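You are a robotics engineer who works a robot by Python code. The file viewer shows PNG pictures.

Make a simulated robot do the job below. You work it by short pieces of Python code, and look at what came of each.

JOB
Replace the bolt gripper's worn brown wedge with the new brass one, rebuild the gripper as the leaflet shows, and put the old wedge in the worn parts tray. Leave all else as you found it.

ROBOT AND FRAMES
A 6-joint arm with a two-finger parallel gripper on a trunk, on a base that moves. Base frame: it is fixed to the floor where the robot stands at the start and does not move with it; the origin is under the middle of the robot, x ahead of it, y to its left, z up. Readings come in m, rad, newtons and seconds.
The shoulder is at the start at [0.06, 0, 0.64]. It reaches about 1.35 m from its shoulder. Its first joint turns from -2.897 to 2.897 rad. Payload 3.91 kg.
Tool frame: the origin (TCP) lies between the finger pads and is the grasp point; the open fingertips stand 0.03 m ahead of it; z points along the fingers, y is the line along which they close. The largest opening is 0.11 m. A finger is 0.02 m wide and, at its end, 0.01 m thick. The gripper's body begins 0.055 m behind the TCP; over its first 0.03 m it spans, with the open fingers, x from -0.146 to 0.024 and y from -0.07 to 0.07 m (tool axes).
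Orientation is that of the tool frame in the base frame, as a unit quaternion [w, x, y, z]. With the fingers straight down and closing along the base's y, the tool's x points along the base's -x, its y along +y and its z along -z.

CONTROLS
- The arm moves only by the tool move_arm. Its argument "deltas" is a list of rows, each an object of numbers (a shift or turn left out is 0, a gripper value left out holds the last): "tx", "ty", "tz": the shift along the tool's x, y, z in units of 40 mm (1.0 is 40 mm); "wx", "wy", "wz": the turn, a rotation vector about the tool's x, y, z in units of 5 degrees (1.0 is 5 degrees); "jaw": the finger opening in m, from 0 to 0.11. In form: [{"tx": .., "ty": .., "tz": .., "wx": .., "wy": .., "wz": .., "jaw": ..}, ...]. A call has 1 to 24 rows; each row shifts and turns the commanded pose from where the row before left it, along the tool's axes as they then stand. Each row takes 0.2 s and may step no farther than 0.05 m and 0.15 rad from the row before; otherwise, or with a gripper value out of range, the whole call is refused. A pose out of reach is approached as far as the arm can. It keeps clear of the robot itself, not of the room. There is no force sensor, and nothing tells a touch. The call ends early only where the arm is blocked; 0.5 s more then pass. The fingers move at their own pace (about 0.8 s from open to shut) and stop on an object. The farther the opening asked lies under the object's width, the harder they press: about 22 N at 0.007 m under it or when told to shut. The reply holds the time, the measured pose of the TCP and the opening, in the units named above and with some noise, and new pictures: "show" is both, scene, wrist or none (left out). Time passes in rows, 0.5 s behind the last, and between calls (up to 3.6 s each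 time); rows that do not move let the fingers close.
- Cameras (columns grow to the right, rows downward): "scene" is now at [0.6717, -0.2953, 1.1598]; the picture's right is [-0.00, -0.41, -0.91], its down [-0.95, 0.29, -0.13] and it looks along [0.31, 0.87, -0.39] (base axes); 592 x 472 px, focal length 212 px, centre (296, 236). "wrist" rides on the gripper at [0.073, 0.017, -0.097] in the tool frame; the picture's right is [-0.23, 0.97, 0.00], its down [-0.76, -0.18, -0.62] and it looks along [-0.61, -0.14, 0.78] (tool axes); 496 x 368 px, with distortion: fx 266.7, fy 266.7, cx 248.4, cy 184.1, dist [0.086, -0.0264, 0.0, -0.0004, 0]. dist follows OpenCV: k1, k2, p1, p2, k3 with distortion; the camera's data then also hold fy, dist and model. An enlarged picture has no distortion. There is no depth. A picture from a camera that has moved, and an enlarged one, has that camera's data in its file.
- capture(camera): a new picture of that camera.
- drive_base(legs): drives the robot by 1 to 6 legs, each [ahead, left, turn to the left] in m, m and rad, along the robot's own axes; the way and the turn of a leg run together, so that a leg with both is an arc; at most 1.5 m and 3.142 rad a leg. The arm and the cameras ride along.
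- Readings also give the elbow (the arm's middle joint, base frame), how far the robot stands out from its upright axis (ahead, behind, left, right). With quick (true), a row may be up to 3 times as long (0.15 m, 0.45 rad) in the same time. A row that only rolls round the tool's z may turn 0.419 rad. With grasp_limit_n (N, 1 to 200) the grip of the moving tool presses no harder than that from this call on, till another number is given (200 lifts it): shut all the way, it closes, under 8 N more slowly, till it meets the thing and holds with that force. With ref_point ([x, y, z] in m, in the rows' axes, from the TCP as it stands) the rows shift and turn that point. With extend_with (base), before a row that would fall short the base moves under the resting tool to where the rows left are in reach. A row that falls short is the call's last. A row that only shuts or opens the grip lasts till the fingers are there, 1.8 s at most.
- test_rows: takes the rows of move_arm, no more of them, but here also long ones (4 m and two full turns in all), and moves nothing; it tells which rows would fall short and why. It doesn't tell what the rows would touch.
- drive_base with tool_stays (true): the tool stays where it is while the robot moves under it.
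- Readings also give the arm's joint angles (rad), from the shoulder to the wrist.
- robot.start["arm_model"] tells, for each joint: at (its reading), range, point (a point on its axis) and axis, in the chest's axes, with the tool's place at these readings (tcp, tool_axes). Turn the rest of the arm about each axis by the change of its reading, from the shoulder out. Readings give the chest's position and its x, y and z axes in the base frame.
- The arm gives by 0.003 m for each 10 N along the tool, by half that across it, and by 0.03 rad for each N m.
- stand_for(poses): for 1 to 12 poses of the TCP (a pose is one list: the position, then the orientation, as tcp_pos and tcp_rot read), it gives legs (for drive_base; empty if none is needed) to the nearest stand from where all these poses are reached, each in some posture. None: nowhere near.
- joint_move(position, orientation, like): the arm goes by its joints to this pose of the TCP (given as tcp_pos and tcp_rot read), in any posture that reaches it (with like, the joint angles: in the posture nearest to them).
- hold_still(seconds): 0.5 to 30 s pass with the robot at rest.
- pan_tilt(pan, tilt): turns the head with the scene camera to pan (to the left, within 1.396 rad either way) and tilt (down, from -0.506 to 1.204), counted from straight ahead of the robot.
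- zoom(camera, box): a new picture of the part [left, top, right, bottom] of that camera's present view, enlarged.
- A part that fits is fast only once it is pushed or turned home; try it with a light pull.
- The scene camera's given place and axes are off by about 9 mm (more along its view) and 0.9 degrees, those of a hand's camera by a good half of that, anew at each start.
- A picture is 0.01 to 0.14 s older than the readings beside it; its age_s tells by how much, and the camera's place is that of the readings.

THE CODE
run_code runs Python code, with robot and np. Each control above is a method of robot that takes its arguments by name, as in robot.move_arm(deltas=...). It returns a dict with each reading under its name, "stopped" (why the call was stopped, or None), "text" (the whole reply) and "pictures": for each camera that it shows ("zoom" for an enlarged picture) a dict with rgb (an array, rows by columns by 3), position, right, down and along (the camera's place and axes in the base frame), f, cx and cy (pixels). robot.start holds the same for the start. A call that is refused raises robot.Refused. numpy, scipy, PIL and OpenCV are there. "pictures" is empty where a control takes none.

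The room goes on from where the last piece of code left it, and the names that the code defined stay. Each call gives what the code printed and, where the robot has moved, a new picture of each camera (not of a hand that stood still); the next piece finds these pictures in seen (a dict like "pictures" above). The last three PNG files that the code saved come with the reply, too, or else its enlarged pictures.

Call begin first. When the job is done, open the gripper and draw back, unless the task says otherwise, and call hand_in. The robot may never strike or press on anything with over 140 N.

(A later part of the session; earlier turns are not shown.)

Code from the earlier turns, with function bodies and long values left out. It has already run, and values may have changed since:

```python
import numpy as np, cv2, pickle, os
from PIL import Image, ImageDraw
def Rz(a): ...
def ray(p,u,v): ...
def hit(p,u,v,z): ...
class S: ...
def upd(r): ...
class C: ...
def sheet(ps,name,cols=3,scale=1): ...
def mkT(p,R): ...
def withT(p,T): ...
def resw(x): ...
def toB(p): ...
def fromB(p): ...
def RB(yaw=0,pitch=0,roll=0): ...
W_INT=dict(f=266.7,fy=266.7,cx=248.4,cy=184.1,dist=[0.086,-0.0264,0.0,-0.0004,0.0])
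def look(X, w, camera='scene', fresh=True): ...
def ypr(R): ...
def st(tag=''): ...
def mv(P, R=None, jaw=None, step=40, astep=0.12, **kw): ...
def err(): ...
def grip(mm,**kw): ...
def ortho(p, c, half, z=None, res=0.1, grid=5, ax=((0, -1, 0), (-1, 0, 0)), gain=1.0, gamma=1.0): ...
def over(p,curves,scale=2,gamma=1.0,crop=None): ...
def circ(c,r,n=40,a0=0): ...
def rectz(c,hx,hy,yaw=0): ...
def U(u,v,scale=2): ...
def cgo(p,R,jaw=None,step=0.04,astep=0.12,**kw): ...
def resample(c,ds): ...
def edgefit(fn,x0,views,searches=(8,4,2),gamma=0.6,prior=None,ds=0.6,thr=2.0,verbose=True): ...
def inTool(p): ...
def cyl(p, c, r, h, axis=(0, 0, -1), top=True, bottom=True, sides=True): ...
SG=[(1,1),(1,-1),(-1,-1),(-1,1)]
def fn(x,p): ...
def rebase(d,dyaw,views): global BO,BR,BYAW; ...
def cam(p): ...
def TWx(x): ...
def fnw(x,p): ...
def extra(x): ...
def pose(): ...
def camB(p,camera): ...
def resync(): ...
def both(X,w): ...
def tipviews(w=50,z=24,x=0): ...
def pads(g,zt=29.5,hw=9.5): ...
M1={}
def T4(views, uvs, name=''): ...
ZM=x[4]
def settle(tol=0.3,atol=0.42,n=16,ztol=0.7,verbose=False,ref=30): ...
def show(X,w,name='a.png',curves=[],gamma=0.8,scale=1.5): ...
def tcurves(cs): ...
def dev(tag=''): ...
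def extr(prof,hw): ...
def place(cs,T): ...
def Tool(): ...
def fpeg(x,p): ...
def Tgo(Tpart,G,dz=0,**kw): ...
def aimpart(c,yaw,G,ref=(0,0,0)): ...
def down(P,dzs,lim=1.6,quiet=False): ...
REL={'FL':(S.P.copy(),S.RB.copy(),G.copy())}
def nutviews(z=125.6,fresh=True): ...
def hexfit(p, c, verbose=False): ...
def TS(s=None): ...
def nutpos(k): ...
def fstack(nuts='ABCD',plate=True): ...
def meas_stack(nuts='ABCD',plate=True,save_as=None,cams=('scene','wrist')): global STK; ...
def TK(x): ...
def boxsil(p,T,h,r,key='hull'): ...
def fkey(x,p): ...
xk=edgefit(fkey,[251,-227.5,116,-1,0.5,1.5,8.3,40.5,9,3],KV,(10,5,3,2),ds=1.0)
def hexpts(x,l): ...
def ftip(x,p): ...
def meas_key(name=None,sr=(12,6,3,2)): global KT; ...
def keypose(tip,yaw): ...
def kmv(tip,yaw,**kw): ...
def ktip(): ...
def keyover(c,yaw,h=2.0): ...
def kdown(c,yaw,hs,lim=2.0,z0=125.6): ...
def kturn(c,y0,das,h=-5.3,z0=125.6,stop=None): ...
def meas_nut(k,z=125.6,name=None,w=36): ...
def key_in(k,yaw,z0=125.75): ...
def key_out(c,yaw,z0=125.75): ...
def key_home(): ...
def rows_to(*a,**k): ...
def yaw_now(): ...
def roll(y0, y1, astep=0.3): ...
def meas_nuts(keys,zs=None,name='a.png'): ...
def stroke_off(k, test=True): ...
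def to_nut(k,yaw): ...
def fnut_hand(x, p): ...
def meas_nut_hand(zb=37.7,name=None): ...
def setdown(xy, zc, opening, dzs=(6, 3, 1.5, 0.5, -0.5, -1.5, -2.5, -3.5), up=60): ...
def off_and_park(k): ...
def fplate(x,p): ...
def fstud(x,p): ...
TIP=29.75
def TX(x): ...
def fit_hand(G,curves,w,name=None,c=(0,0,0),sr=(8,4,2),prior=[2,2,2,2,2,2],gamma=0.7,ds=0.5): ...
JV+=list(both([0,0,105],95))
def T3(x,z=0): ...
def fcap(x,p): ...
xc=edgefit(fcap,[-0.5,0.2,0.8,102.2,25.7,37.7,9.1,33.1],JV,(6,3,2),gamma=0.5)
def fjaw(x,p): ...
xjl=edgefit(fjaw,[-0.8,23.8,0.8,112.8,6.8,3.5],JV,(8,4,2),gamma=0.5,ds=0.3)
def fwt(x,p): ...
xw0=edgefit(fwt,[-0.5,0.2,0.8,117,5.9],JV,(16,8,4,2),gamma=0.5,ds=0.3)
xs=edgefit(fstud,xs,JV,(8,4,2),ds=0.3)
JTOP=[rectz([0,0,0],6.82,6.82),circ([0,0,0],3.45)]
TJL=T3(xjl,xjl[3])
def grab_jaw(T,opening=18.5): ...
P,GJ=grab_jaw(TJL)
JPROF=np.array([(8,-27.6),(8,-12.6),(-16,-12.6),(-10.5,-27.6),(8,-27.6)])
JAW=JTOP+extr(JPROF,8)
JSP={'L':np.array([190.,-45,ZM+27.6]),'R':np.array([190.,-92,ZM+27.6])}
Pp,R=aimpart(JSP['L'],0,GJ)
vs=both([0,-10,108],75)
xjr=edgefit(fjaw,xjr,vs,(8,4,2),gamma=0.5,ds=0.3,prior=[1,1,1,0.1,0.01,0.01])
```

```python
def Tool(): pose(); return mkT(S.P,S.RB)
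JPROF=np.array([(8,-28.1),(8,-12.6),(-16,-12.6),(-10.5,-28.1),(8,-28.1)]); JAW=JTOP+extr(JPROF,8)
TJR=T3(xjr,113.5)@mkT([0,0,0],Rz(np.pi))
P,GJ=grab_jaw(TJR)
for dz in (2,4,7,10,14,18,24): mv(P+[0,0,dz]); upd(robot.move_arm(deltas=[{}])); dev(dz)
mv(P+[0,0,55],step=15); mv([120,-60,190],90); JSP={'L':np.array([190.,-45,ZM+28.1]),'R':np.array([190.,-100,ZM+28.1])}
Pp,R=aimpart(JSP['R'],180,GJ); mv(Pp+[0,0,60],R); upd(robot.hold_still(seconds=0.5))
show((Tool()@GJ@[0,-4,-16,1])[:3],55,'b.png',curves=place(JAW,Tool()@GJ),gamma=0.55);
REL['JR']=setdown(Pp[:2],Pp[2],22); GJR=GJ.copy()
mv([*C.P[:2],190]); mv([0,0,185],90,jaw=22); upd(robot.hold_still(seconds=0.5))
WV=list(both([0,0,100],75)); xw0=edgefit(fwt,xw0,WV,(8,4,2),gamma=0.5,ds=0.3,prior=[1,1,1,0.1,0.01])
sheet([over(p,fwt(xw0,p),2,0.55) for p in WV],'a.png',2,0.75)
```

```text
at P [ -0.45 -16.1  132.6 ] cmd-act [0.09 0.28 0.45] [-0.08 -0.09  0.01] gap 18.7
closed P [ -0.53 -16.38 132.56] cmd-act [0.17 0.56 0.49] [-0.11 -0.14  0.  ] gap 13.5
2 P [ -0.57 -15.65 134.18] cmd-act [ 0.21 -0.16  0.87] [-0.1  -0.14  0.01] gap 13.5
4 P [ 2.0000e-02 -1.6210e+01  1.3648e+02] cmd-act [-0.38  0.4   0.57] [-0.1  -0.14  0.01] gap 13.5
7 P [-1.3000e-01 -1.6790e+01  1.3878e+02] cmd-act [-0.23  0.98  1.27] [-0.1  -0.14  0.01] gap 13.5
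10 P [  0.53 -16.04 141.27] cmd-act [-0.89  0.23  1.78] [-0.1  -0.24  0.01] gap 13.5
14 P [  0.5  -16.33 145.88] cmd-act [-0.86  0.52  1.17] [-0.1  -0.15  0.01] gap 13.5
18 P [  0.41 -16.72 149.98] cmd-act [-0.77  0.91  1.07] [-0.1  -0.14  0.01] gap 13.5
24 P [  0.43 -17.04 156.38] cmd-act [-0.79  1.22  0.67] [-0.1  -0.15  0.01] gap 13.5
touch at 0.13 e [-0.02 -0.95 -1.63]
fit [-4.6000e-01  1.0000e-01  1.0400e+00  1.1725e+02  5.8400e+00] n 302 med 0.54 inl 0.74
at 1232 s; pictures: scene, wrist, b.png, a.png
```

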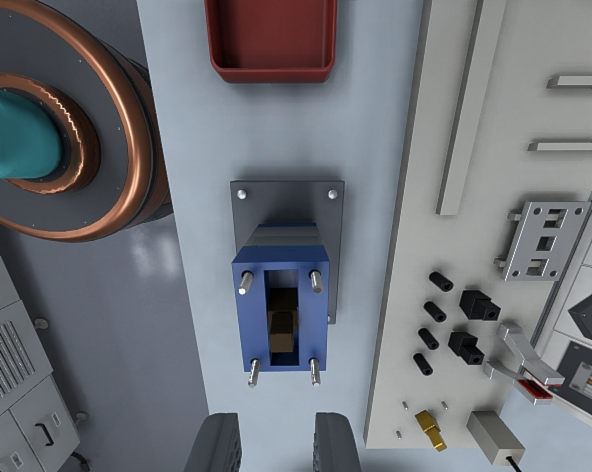

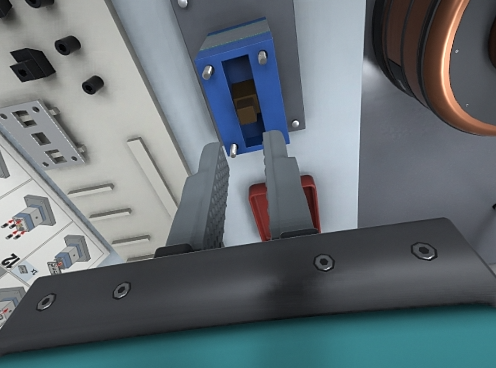

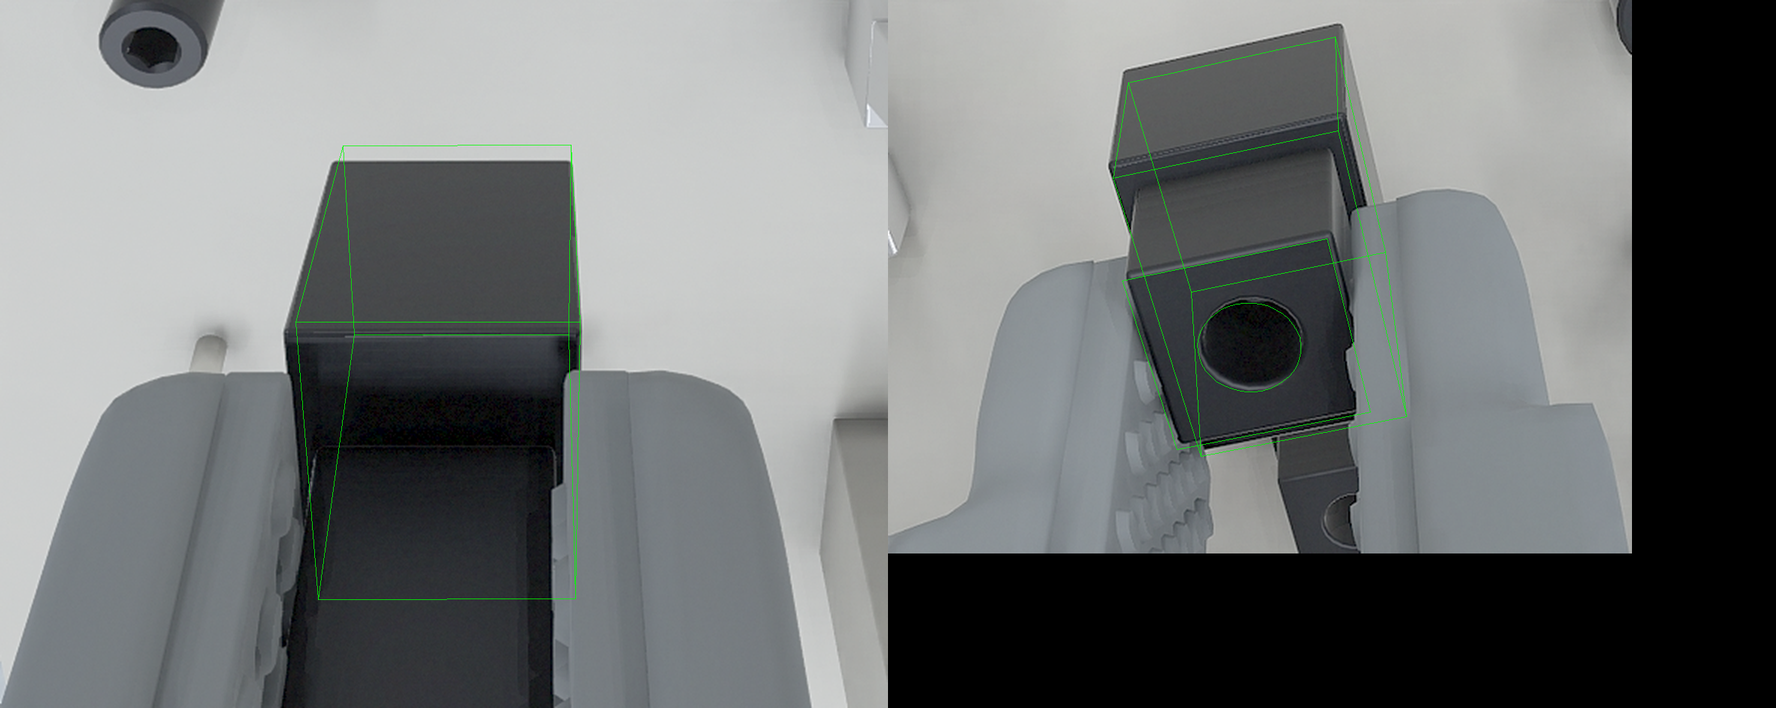

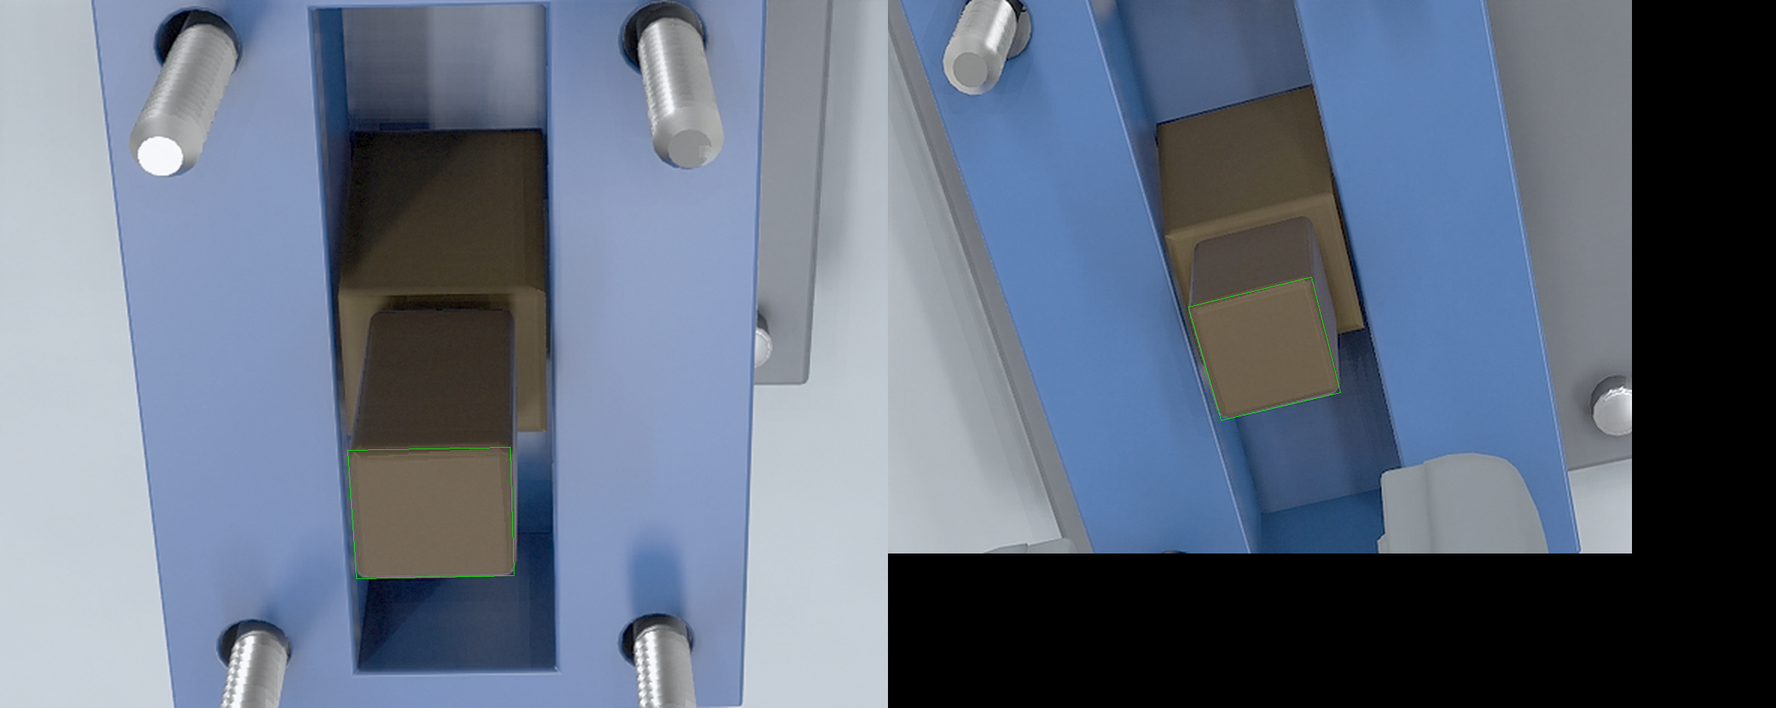

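```python
upd(robot.hold_still(seconds=0.5)); dev('now')
mv([0,60,200],45); mv([-110,170,170],0,jaw=110); upd(robot.hold_still(seconds=0.5))
TV=list(both([0,175,15],170))
sheet([TV[0]['rgb'],np.array(Image.fromarray(TV[1]['rgb']).rotate(180))],'a.png',2,1.3)
Image.fromarray(ortho(TV[0],[0,175,22],(80,70),res=0.25,grid=20)).save('b.png')
```

```text
now P [  1.04   3.48 186.82] cmd-act [-1.04 -3.48 -1.82] [ 0.   -0.05  0.14] gap 22.3
at 1237 s; pictures: scene, wrist, a.png, b.png
```

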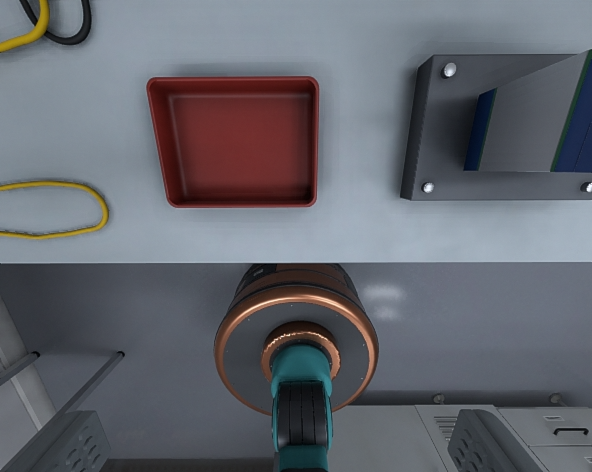

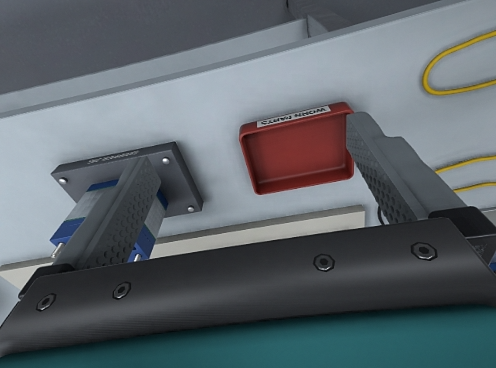

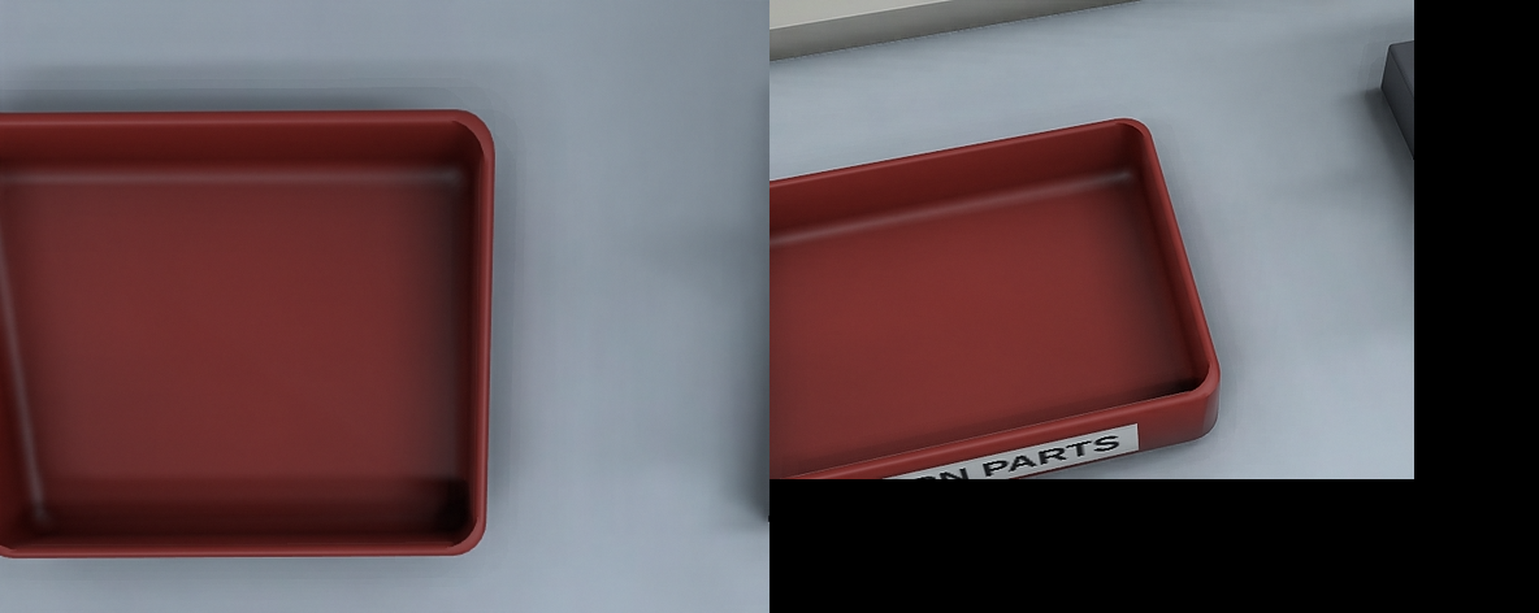

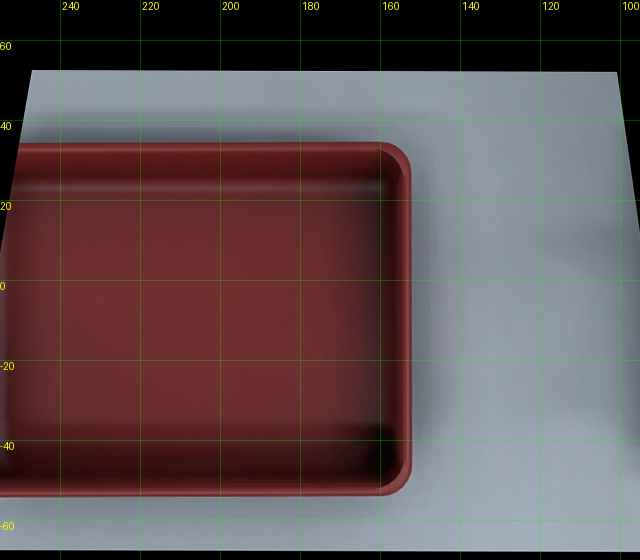

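```python
mv([-60,100,200],45,jaw=22); mv([0,0,185],90); upd(robot.hold_still(seconds=0.5))
WV=list(both([0,0,100],75)); xw0=edgefit(fwt,xw0,WV,(8,4,2),gamma=0.5,ds=0.3,prior=[1,1,1,0.1,0.01])
TW0=T3([xw0[0],xw0[1],0.8],117.2)
P=np.array([xw0[0],xw0[1],103.5+TIP])
mv(P+[0,0,22],90.8,step=15); settle(0.4); mv(P,step=8); settle(0.3,ztol=0.5); dev('at')
grip(0); upd(robot.hold_still(seconds=0.5)); dev('closed'); GW=np.linalg.inv(Tool())@TW0
for dz in (1,2,3,4,6,9,13,18,24): 
    mv(P+[0,0,dz]); upd(robot.move_arm(deltas=[{}])); e=dev(dz)
    if e[2]>3.2: break
show([0,0,105],70,gamma=0.55);
```

```text
fit [ -0.36   0.18   1.81 117.31   5.82] n 308 med 0.64 inl 0.66
at P [-4.3000e-01  1.0000e-02  1.3362e+02] cmd-act [ 0.07  0.18 -0.37] [ 0.08 -0.2   0.28] gap 22.1
closed P [ -0.73  -0.28 134.21] cmd-act [ 0.37  0.47 -0.96] [0.07 0.25 0.28] gap 11.2
1 P [ -1.35  -0.42 134.6 ] cmd-act [ 0.99  0.61 -0.35] [0.05 0.37 0.3 ] gap 11.2
2 P [ -1.3    0.27 136.13] cmd-act [ 0.94 -0.09 -0.88] [0.08 0.3  0.29] gap 11.2
3 P [-1.2800e+00 -4.0000e-02  1.3701e+02] cmd-act [ 0.92  0.22 -0.76] [0.07 0.27 0.28] gap 11.2
4 P [ -1.26  -0.35 137.61] cmd-act [ 0.9   0.54 -0.36] [0.07 0.26 0.28] gap 11.2
6 P [ -1.21  -0.57 139.21] cmd-act [0.85 0.76 0.04] [0.07 0.26 0.28] gap 11.2
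9 P [ -1.83  -0.81 142.51] cmd-act [ 1.47  1.   -0.26] [0.07 0.41 0.29] gap 11.2
13 P [ -1.51  -1.1  146.6 ] cmd-act [ 1.15  1.29 -0.35] [0.06 0.36 0.29] gap 11.2
18 P [ -1.73  -0.55 151.92] cmd-act [ 1.37  0.73 -0.67] [0.07 0.24 0.29] gap 11.2
24 P [ -1.87  -1.13 157.81] cmd-act [ 1.51  1.31 -0.56] [0.07 0.24 0.28] gap 11.2
at 1257 s; pictures: scene, wrist, a.png
```

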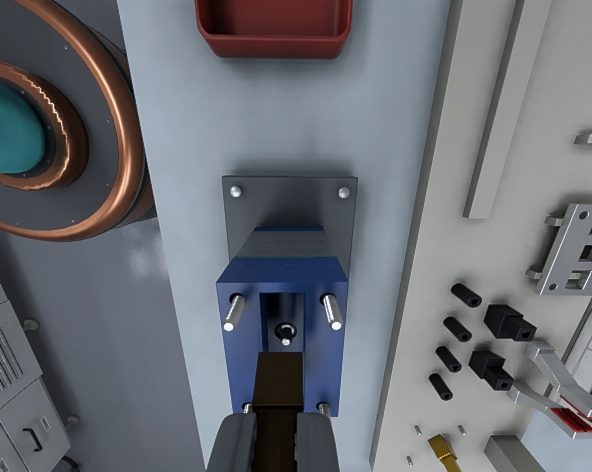

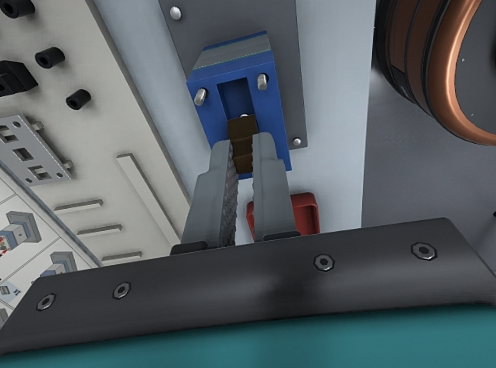

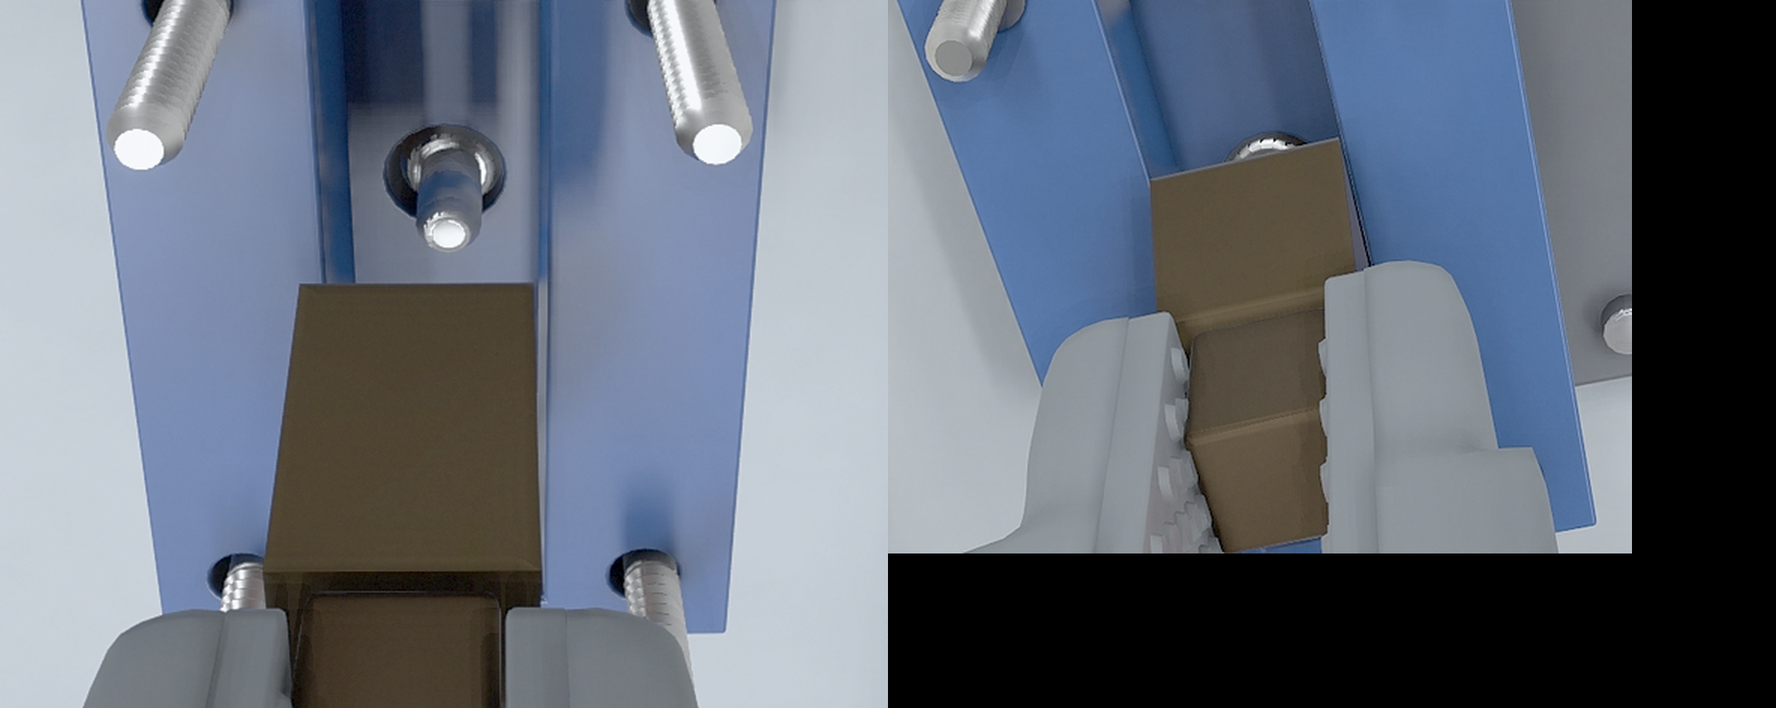

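```python
mv(P+[0,0,60],step=15); mv([-10,210,190],90); mv([-10,210,100],step=25)
Pt=np.array([-10,210,48.9+1.5])
mv(Pt+[0,0,25],step=15); settle(1.0)
for dz in (14,10,7,5,3.5,2,0.5,-1,-2.5,-4,-5.5):
    mv(Pt+[0,0,dz]); upd(robot.move_arm(deltas=[{}])); e=dev(dz)
    if e[2]<-1.5: break
zt=S.P[2]
if e[2]<-1.5:
    mv([-10,210,zt-0.2]); grip(26); upd(robot.hold_still(seconds=0.5)); mv([-10,210,zt+25],step=10); mv([-10,210,130]); upd(robot.hold_still(seconds=0.5))
    show([-10,210,15],140)
```

```text
14 P [-10.7  210.44  64.98] cmd-act [ 0.7  -0.44 -0.58] [-0.03  0.14  0.03] gap 11.2
10 P [-10.64 209.81  60.57] cmd-act [ 0.64  0.19 -0.17] [-0.03  0.17  0.03] gap 11.2
7 P [-10.62 210.32  57.97] cmd-act [ 0.62 -0.32 -0.57] [-0.03  0.16  0.03] gap 11.2
5 P [-11.57 210.25  55.97] cmd-act [ 1.57 -0.25 -0.57] [-0.03  0.16  0.03] gap 11.2
3.5 P [-10.74 210.25  54.28] cmd-act [ 0.74 -0.25 -0.38] [-0.03  0.15  0.03] gap 11.2
2 P [-10.75 210.25  52.18] cmd-act [ 0.75 -0.25  0.22] [-0.03  0.15  0.03] gap 11.2
0.5 P [-10.79 209.64  50.58] cmd-act [0.79 0.36 0.32] [-0.03  0.14  0.03] gap 11.2
-1 P [-10.87 210.18  49.08] cmd-act [ 0.87 -0.18  0.32] [-0.03  0.14  0.03] gap 11.2
-2.5 P [-10.92 209.57  47.88] cmd-act [0.92 0.43 0.02] [-0.03  0.14  0.03] gap 11.2
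-4 P [-10.9  209.64  47.87] cmd-act [ 0.9   0.36 -1.47] [0.04 0.14 0.04] gap 11.2
-5.5 P [-10.87 209.73  47.88] cmd-act [ 0.87  0.27 -2.98] [0.05 0.14 0.03] gap 11.2
at 1278 s; pictures: scene, wrist, a.png
```

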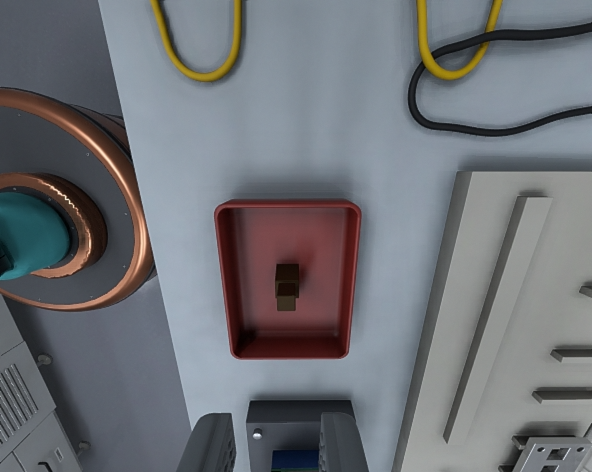

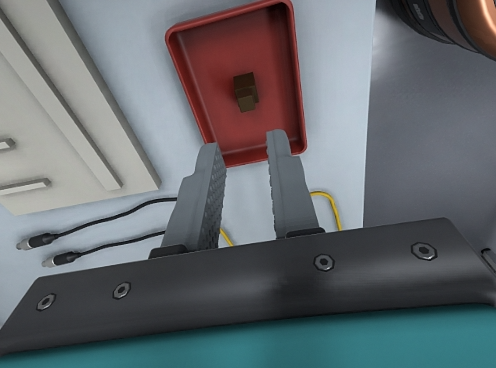

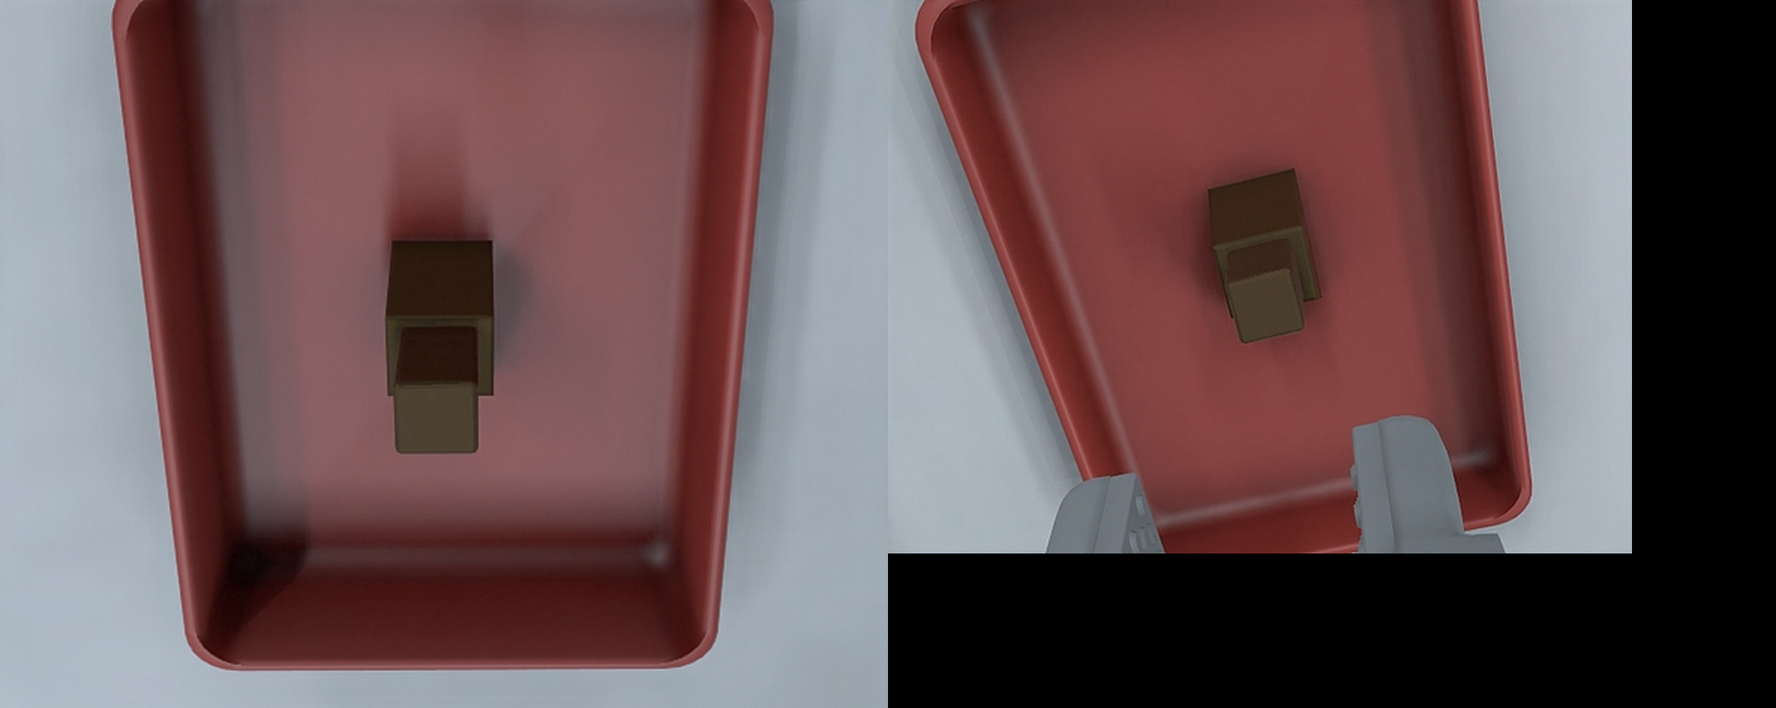

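```python
mv([-10,210,205]); mv([60,0,215],90); mv([165,-200,205],120,jaw=60); upd(robot.hold_still(seconds=0.5))
NV=list(both([176,-228,25],70)); KV2=list(both([250,-230,100],150))
def wedge_curves(p,T,d=(8.4,12.6,7.2,15.7,5.95,32)):
    hw,b,t,h,s,H=d
    # part frame: centre of the top face; edges of the faces that look at the camera, those behind the head left out
    cam_=np.linalg.inv(T)@np.r_[p['position'],1]; o=[rectz([0,0,0],s,s)]
    B=[np.array([sx*hw,sy*b,-H]) for sx,sy in SG]; M=[np.array([sx*hw,sy*t,h-H]) for sx,sy in SG]
    for i in range(4):
        j=(i+1)%4; n=np.cross(B[j]-B[i],M[i]-B[i]); n*=np.sign(n[:2]@(B[i]+B[j])[:2])
        if n@(cam_[:3]-B[i])>0: o+=[np.array([B[i],B[j]]),np.array([B[i],M[i]]),np.array([B[j],M[j]])]
    return o
vs=NV+list(M1['pins_a'])+list(M1['pins_b']); x0=np.array([176.5,-227.5,41,41.2,8.4,12.6,7.2,15.7,5.95])
def fnw_(x,p):
    T=T3(x,x[3]); key='wc'
    if key not in p: p[key]=T3(x0,x0[3])
    return place(wedge_curves(p,p[key],(*x[4:9],x[3]-ZM)),T)
xn=edgefit(fnw_,x0,vs,(14,8,4,2),ds=0.4)
sheet([over(p,fnw_(xn,p),1,0.8) for p in vs],'a.png',3)
xk2=edgefit(lambda x,p:fkey(np.r_[x,xk[6:]],p),[250,-230,115.5,0,0,0],KV2,(20,10,5,2),ds=1.0)
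sheet([over(p,fkey(np.r_[xk2,xk[6:]],p),1,0.8) for p in KV2],'b.png',2)
w=inTool(camB(W_INT,'wrist')); print('body corners',hit(w,445,217,-55),hit(w,38,268,-55))
```

```text
fit [ 177.26 -227.53   41.51   40.91    8.45   12.96 -357.44 1020.48    5.66] n 1528 med 0.6 inl 0.69
fit [ 2.5178e+02 -2.3341e+02  1.1558e+02  2.1200e+00  8.6000e-01 -1.8000e-01] n 388 med 0.2 inl 0.97
body corners [ 21.23466644  55.52153545 -55.        ] [ 25.16768368 -53.39314394 -55.        ]
at 1284 s; pictures: scene, wrist, a.png, b.png
```

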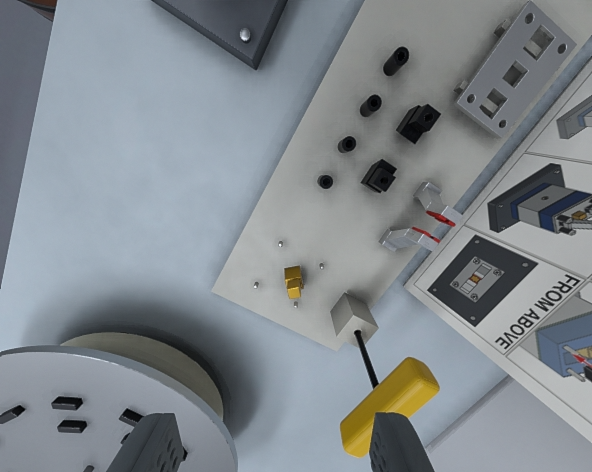

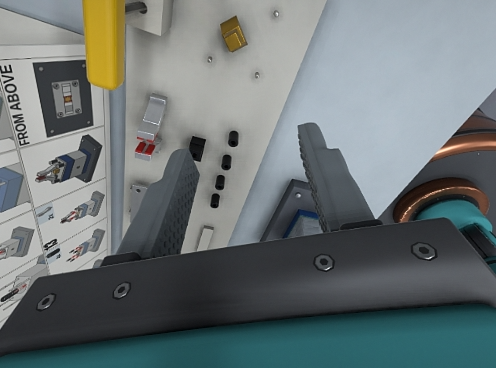

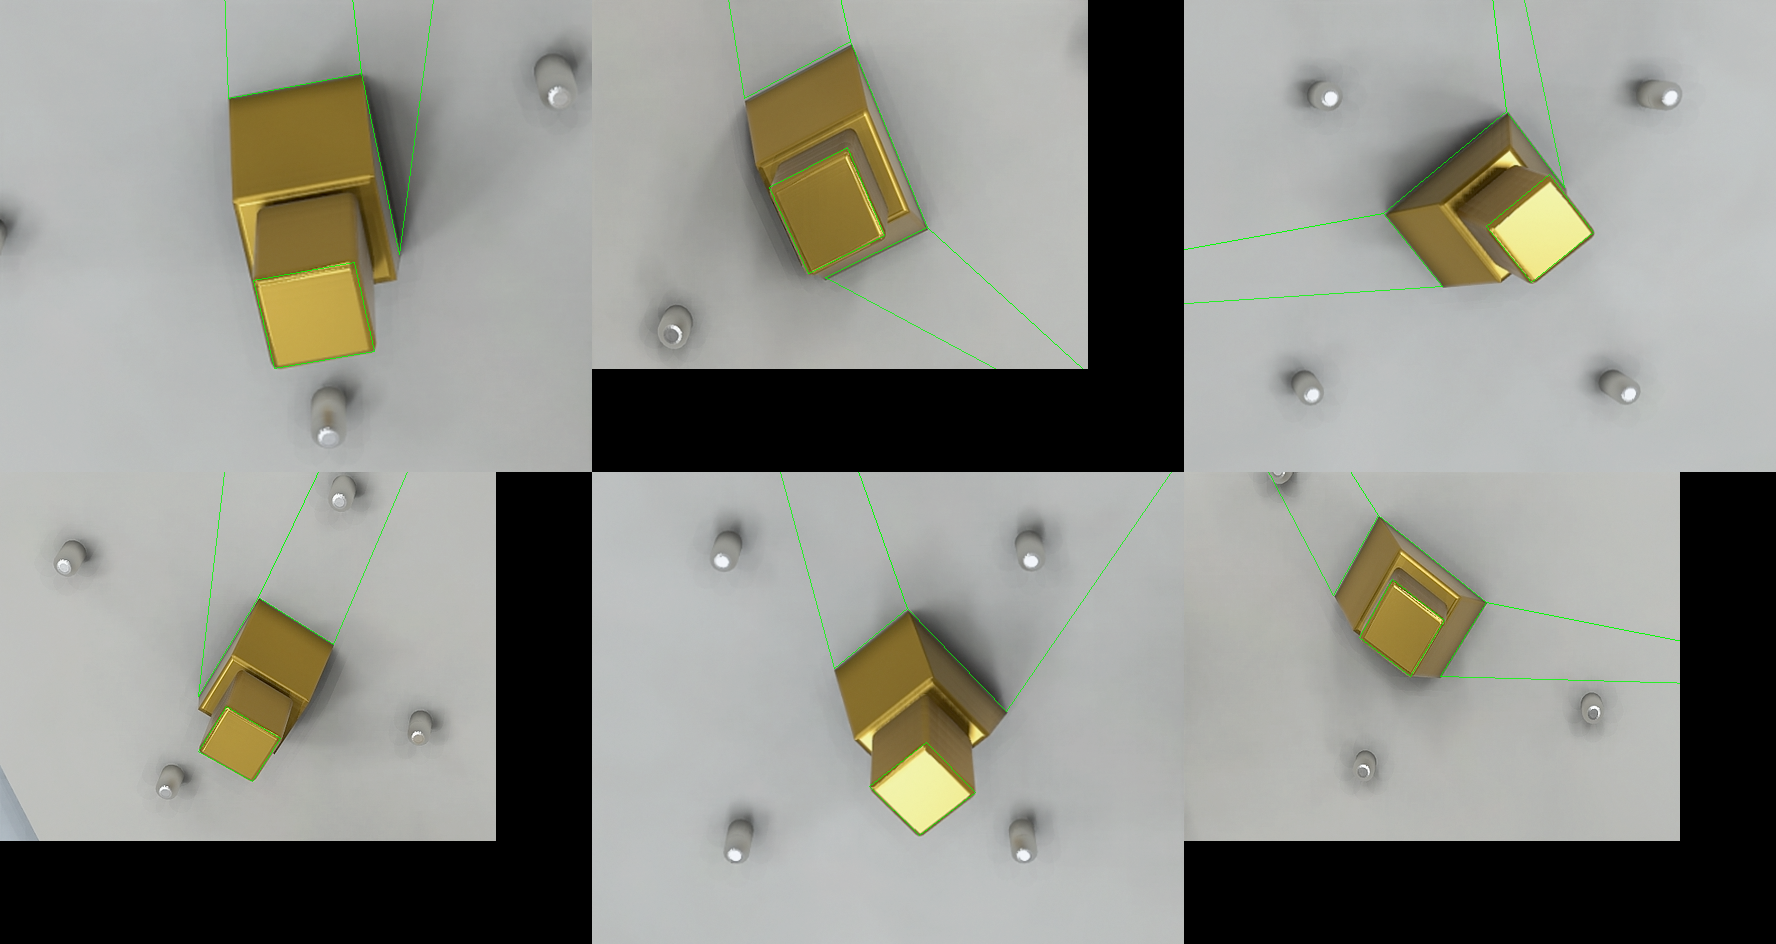

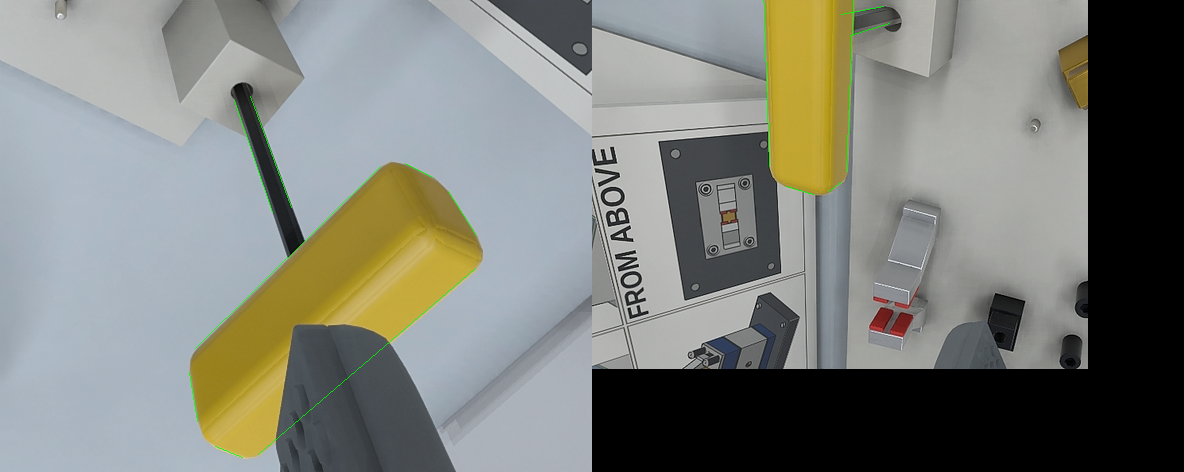

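```python
x0=np.array([177.26,-227.53,41.5,41.1,8.45,12.96,7.3,15.8,5.8])
for p in vs: p.pop('wc',None)
xn=edgefit(fnw_,x0,vs,(4,3,2),ds=0.4,prior=[1,1,1,1,1,1,0.3,0.05,0.3])
print('side edge',[ (lambda o,d:np.round(o+d*(23-o[0])/d[0],1))(*ray(w,u,v)) for u,v in((445,217),(495,274),(38,268),(1,320))])
WD=(*xn[4:9],32.0); TN=T3(xn,41.25); yaw=xn[2]+90
P=(TN@[0,3,-13+TIP,1])[:3]; print(P)
mv([P[0],P[1],170],yaw,jaw=24); settle(0.8); mv([P[0],P[1],100],step=20); mv(P+[0,0,20],step=12); settle(0.4); mv(P,step=8); settle(0.3,ztol=0.6); dev('at')
grip(0); upd(robot.hold_still(seconds=0.5)); dev('closed'); GW=np.linalg.inv(Tool())@TN
mv(P+[0,0,15],step=8); mv(P+[0,0,110],step=20); mv([120,-140,200],90); upd(robot.hold_still(seconds=0.5))
def wcur(G):
    def f(p,T):
        if 'wc' not in p: p['wc']=G
        c=wedge_curves(p,p['wc'],WD); return c if p['cam']=='wrist' else c[1:]
    return f
GW=fit_hand(GW,wcur(GW),55,'a.png',c=(0,0,-20),sr=(12,6,3,2),prior=[1,1,1,1,0.3,0.3]); print(np.round(GW,3))
```

```text
fit [ 177.24 -227.56   41.42   40.75    8.5    12.98    7.08   15.8     5.79] n 2614 med 0.47 inl 0.78
side edge [array([ 23. ,  54.4, -56.5]), array([ 23. ,  54.9, -71.3]), array([ 23. , -56.4, -53.1]), array([ 23. , -56.1, -68. ])]
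[ 175.25315452 -225.30669522   58.        ]
at P [ 174.96 -225.32   58.11] cmd-act [ 0.29  0.01 -0.11] [ 0.11  0.08 -0.05] gap 24.0
closed P [ 175.01 -225.42   58.  ] cmd-act [0.25 0.11 0.  ] [ 0.06  0.02 -0.04] gap 11.3
fit [-0.5  -0.21  0.32  0.43 -0.36  0.13] n 343 med 0.25 inl 0.91
[[-2.0000e-03 -1.0000e+00  9.0000e-03  3.2710e+00]
 [-1.0000e+00  2.0000e-03  7.0000e-03  2.3200e-01]
 [-7.0000e-03 -9.0000e-03 -1.0000e+00  1.6425e+01]
 [ 0.0000e+00  0.0000e+00  0.0000e+00  1.0000e+00]]
at 1303 s; pictures: scene, wrist, a.png
```

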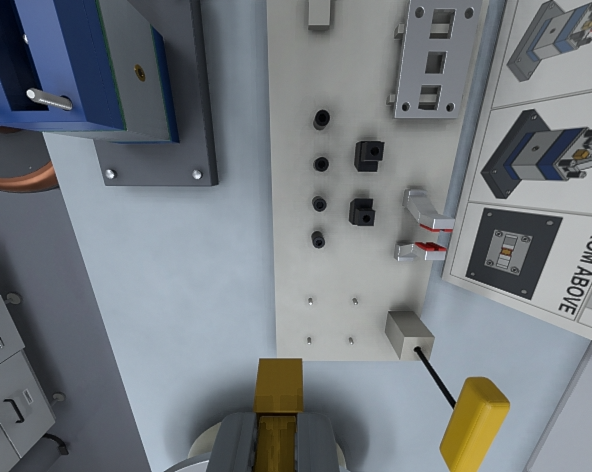

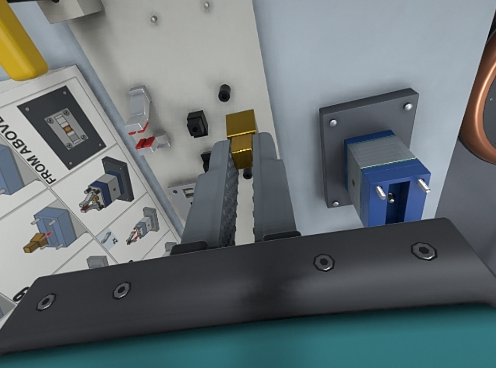

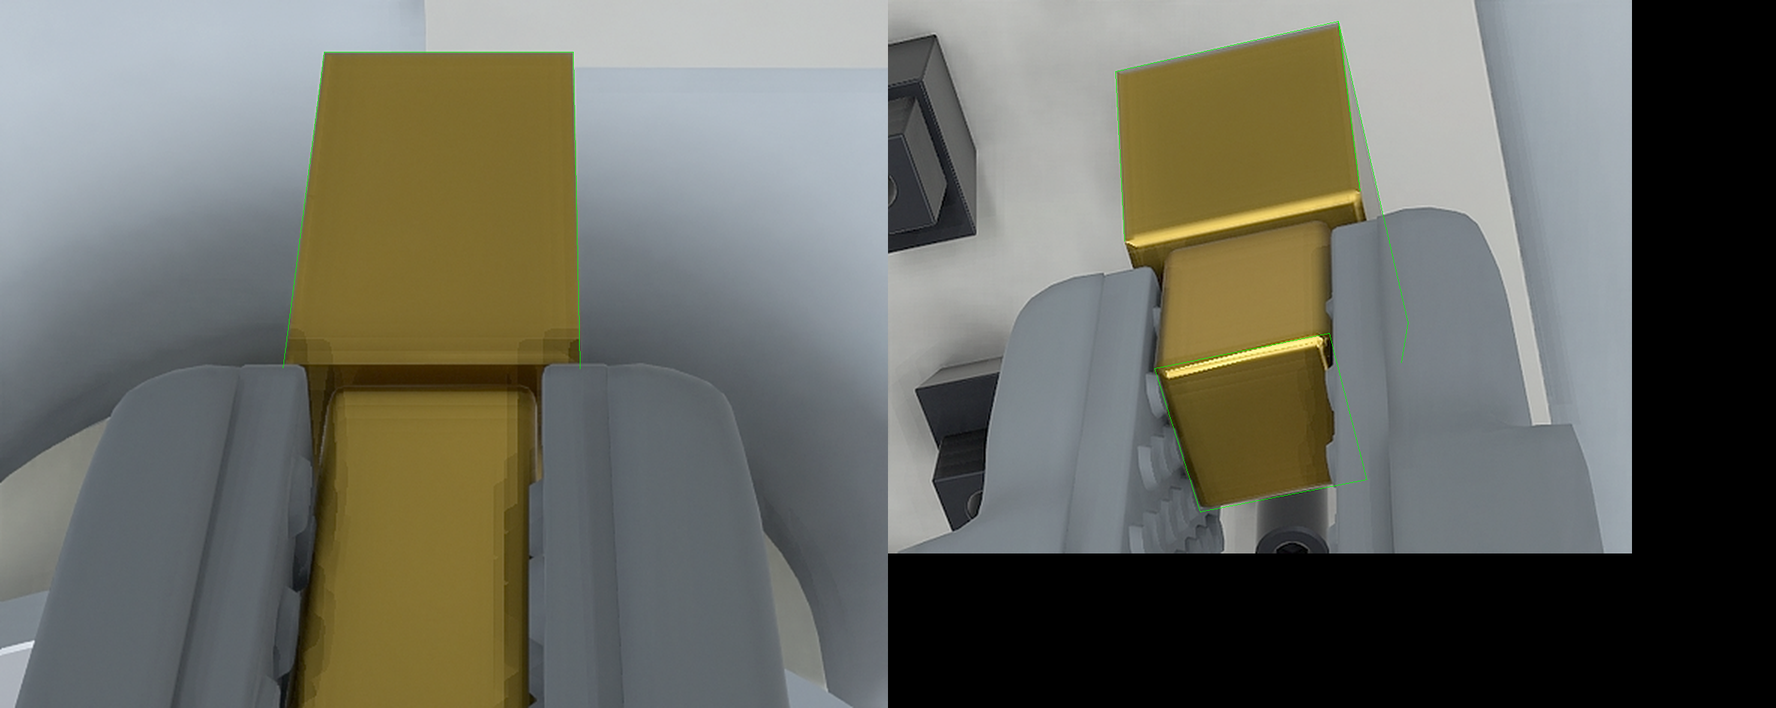

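```python
mv([0,-75,200],90); upd(robot.hold_still(seconds=0.5)); CV=[look([0,0,100],100),look([0,0,92],30)]
mv([0,-15,200],90); upd(robot.hold_still(seconds=0.5)); CV+=[look([0,0,100],100),look([0,0,92],30)]
xc=edgefit(fcap,xc,[CV[0],CV[2]],(8,4,2),gamma=0.5,prior=[2,2,2,0.05,0.02,0.02,0.02,0.02])
def frod(x,p): return [circ(x[:3],x[3])]+cyl(p,[x[0],x[1],x[2]-1.8],x[4],5,top=True,bottom=False)
xr=edgefit(frod,[-0.3,0.1,95,1.6,3.0],[CV[1],CV[3]],(30,15,8,4),gamma=0.6,ds=0.2,prior=[3,3,3,0.3,0.1])
sheet([over(p,fcap(xc,p)+frod(xr,p),1,0.6) for p in CV],'a.png',2,1.2)
```

```text
fit [ -0.87   0.19   0.79 101.69  25.81  37.65   9.12  33.07] n 1324 med 0.35 inl 0.89
fit [-0.1  -0.66 91.65  2.45  2.6 ] n 234 med 1.14 inl 0.42
at 1307 s; pictures: scene, wrist, a.png
```

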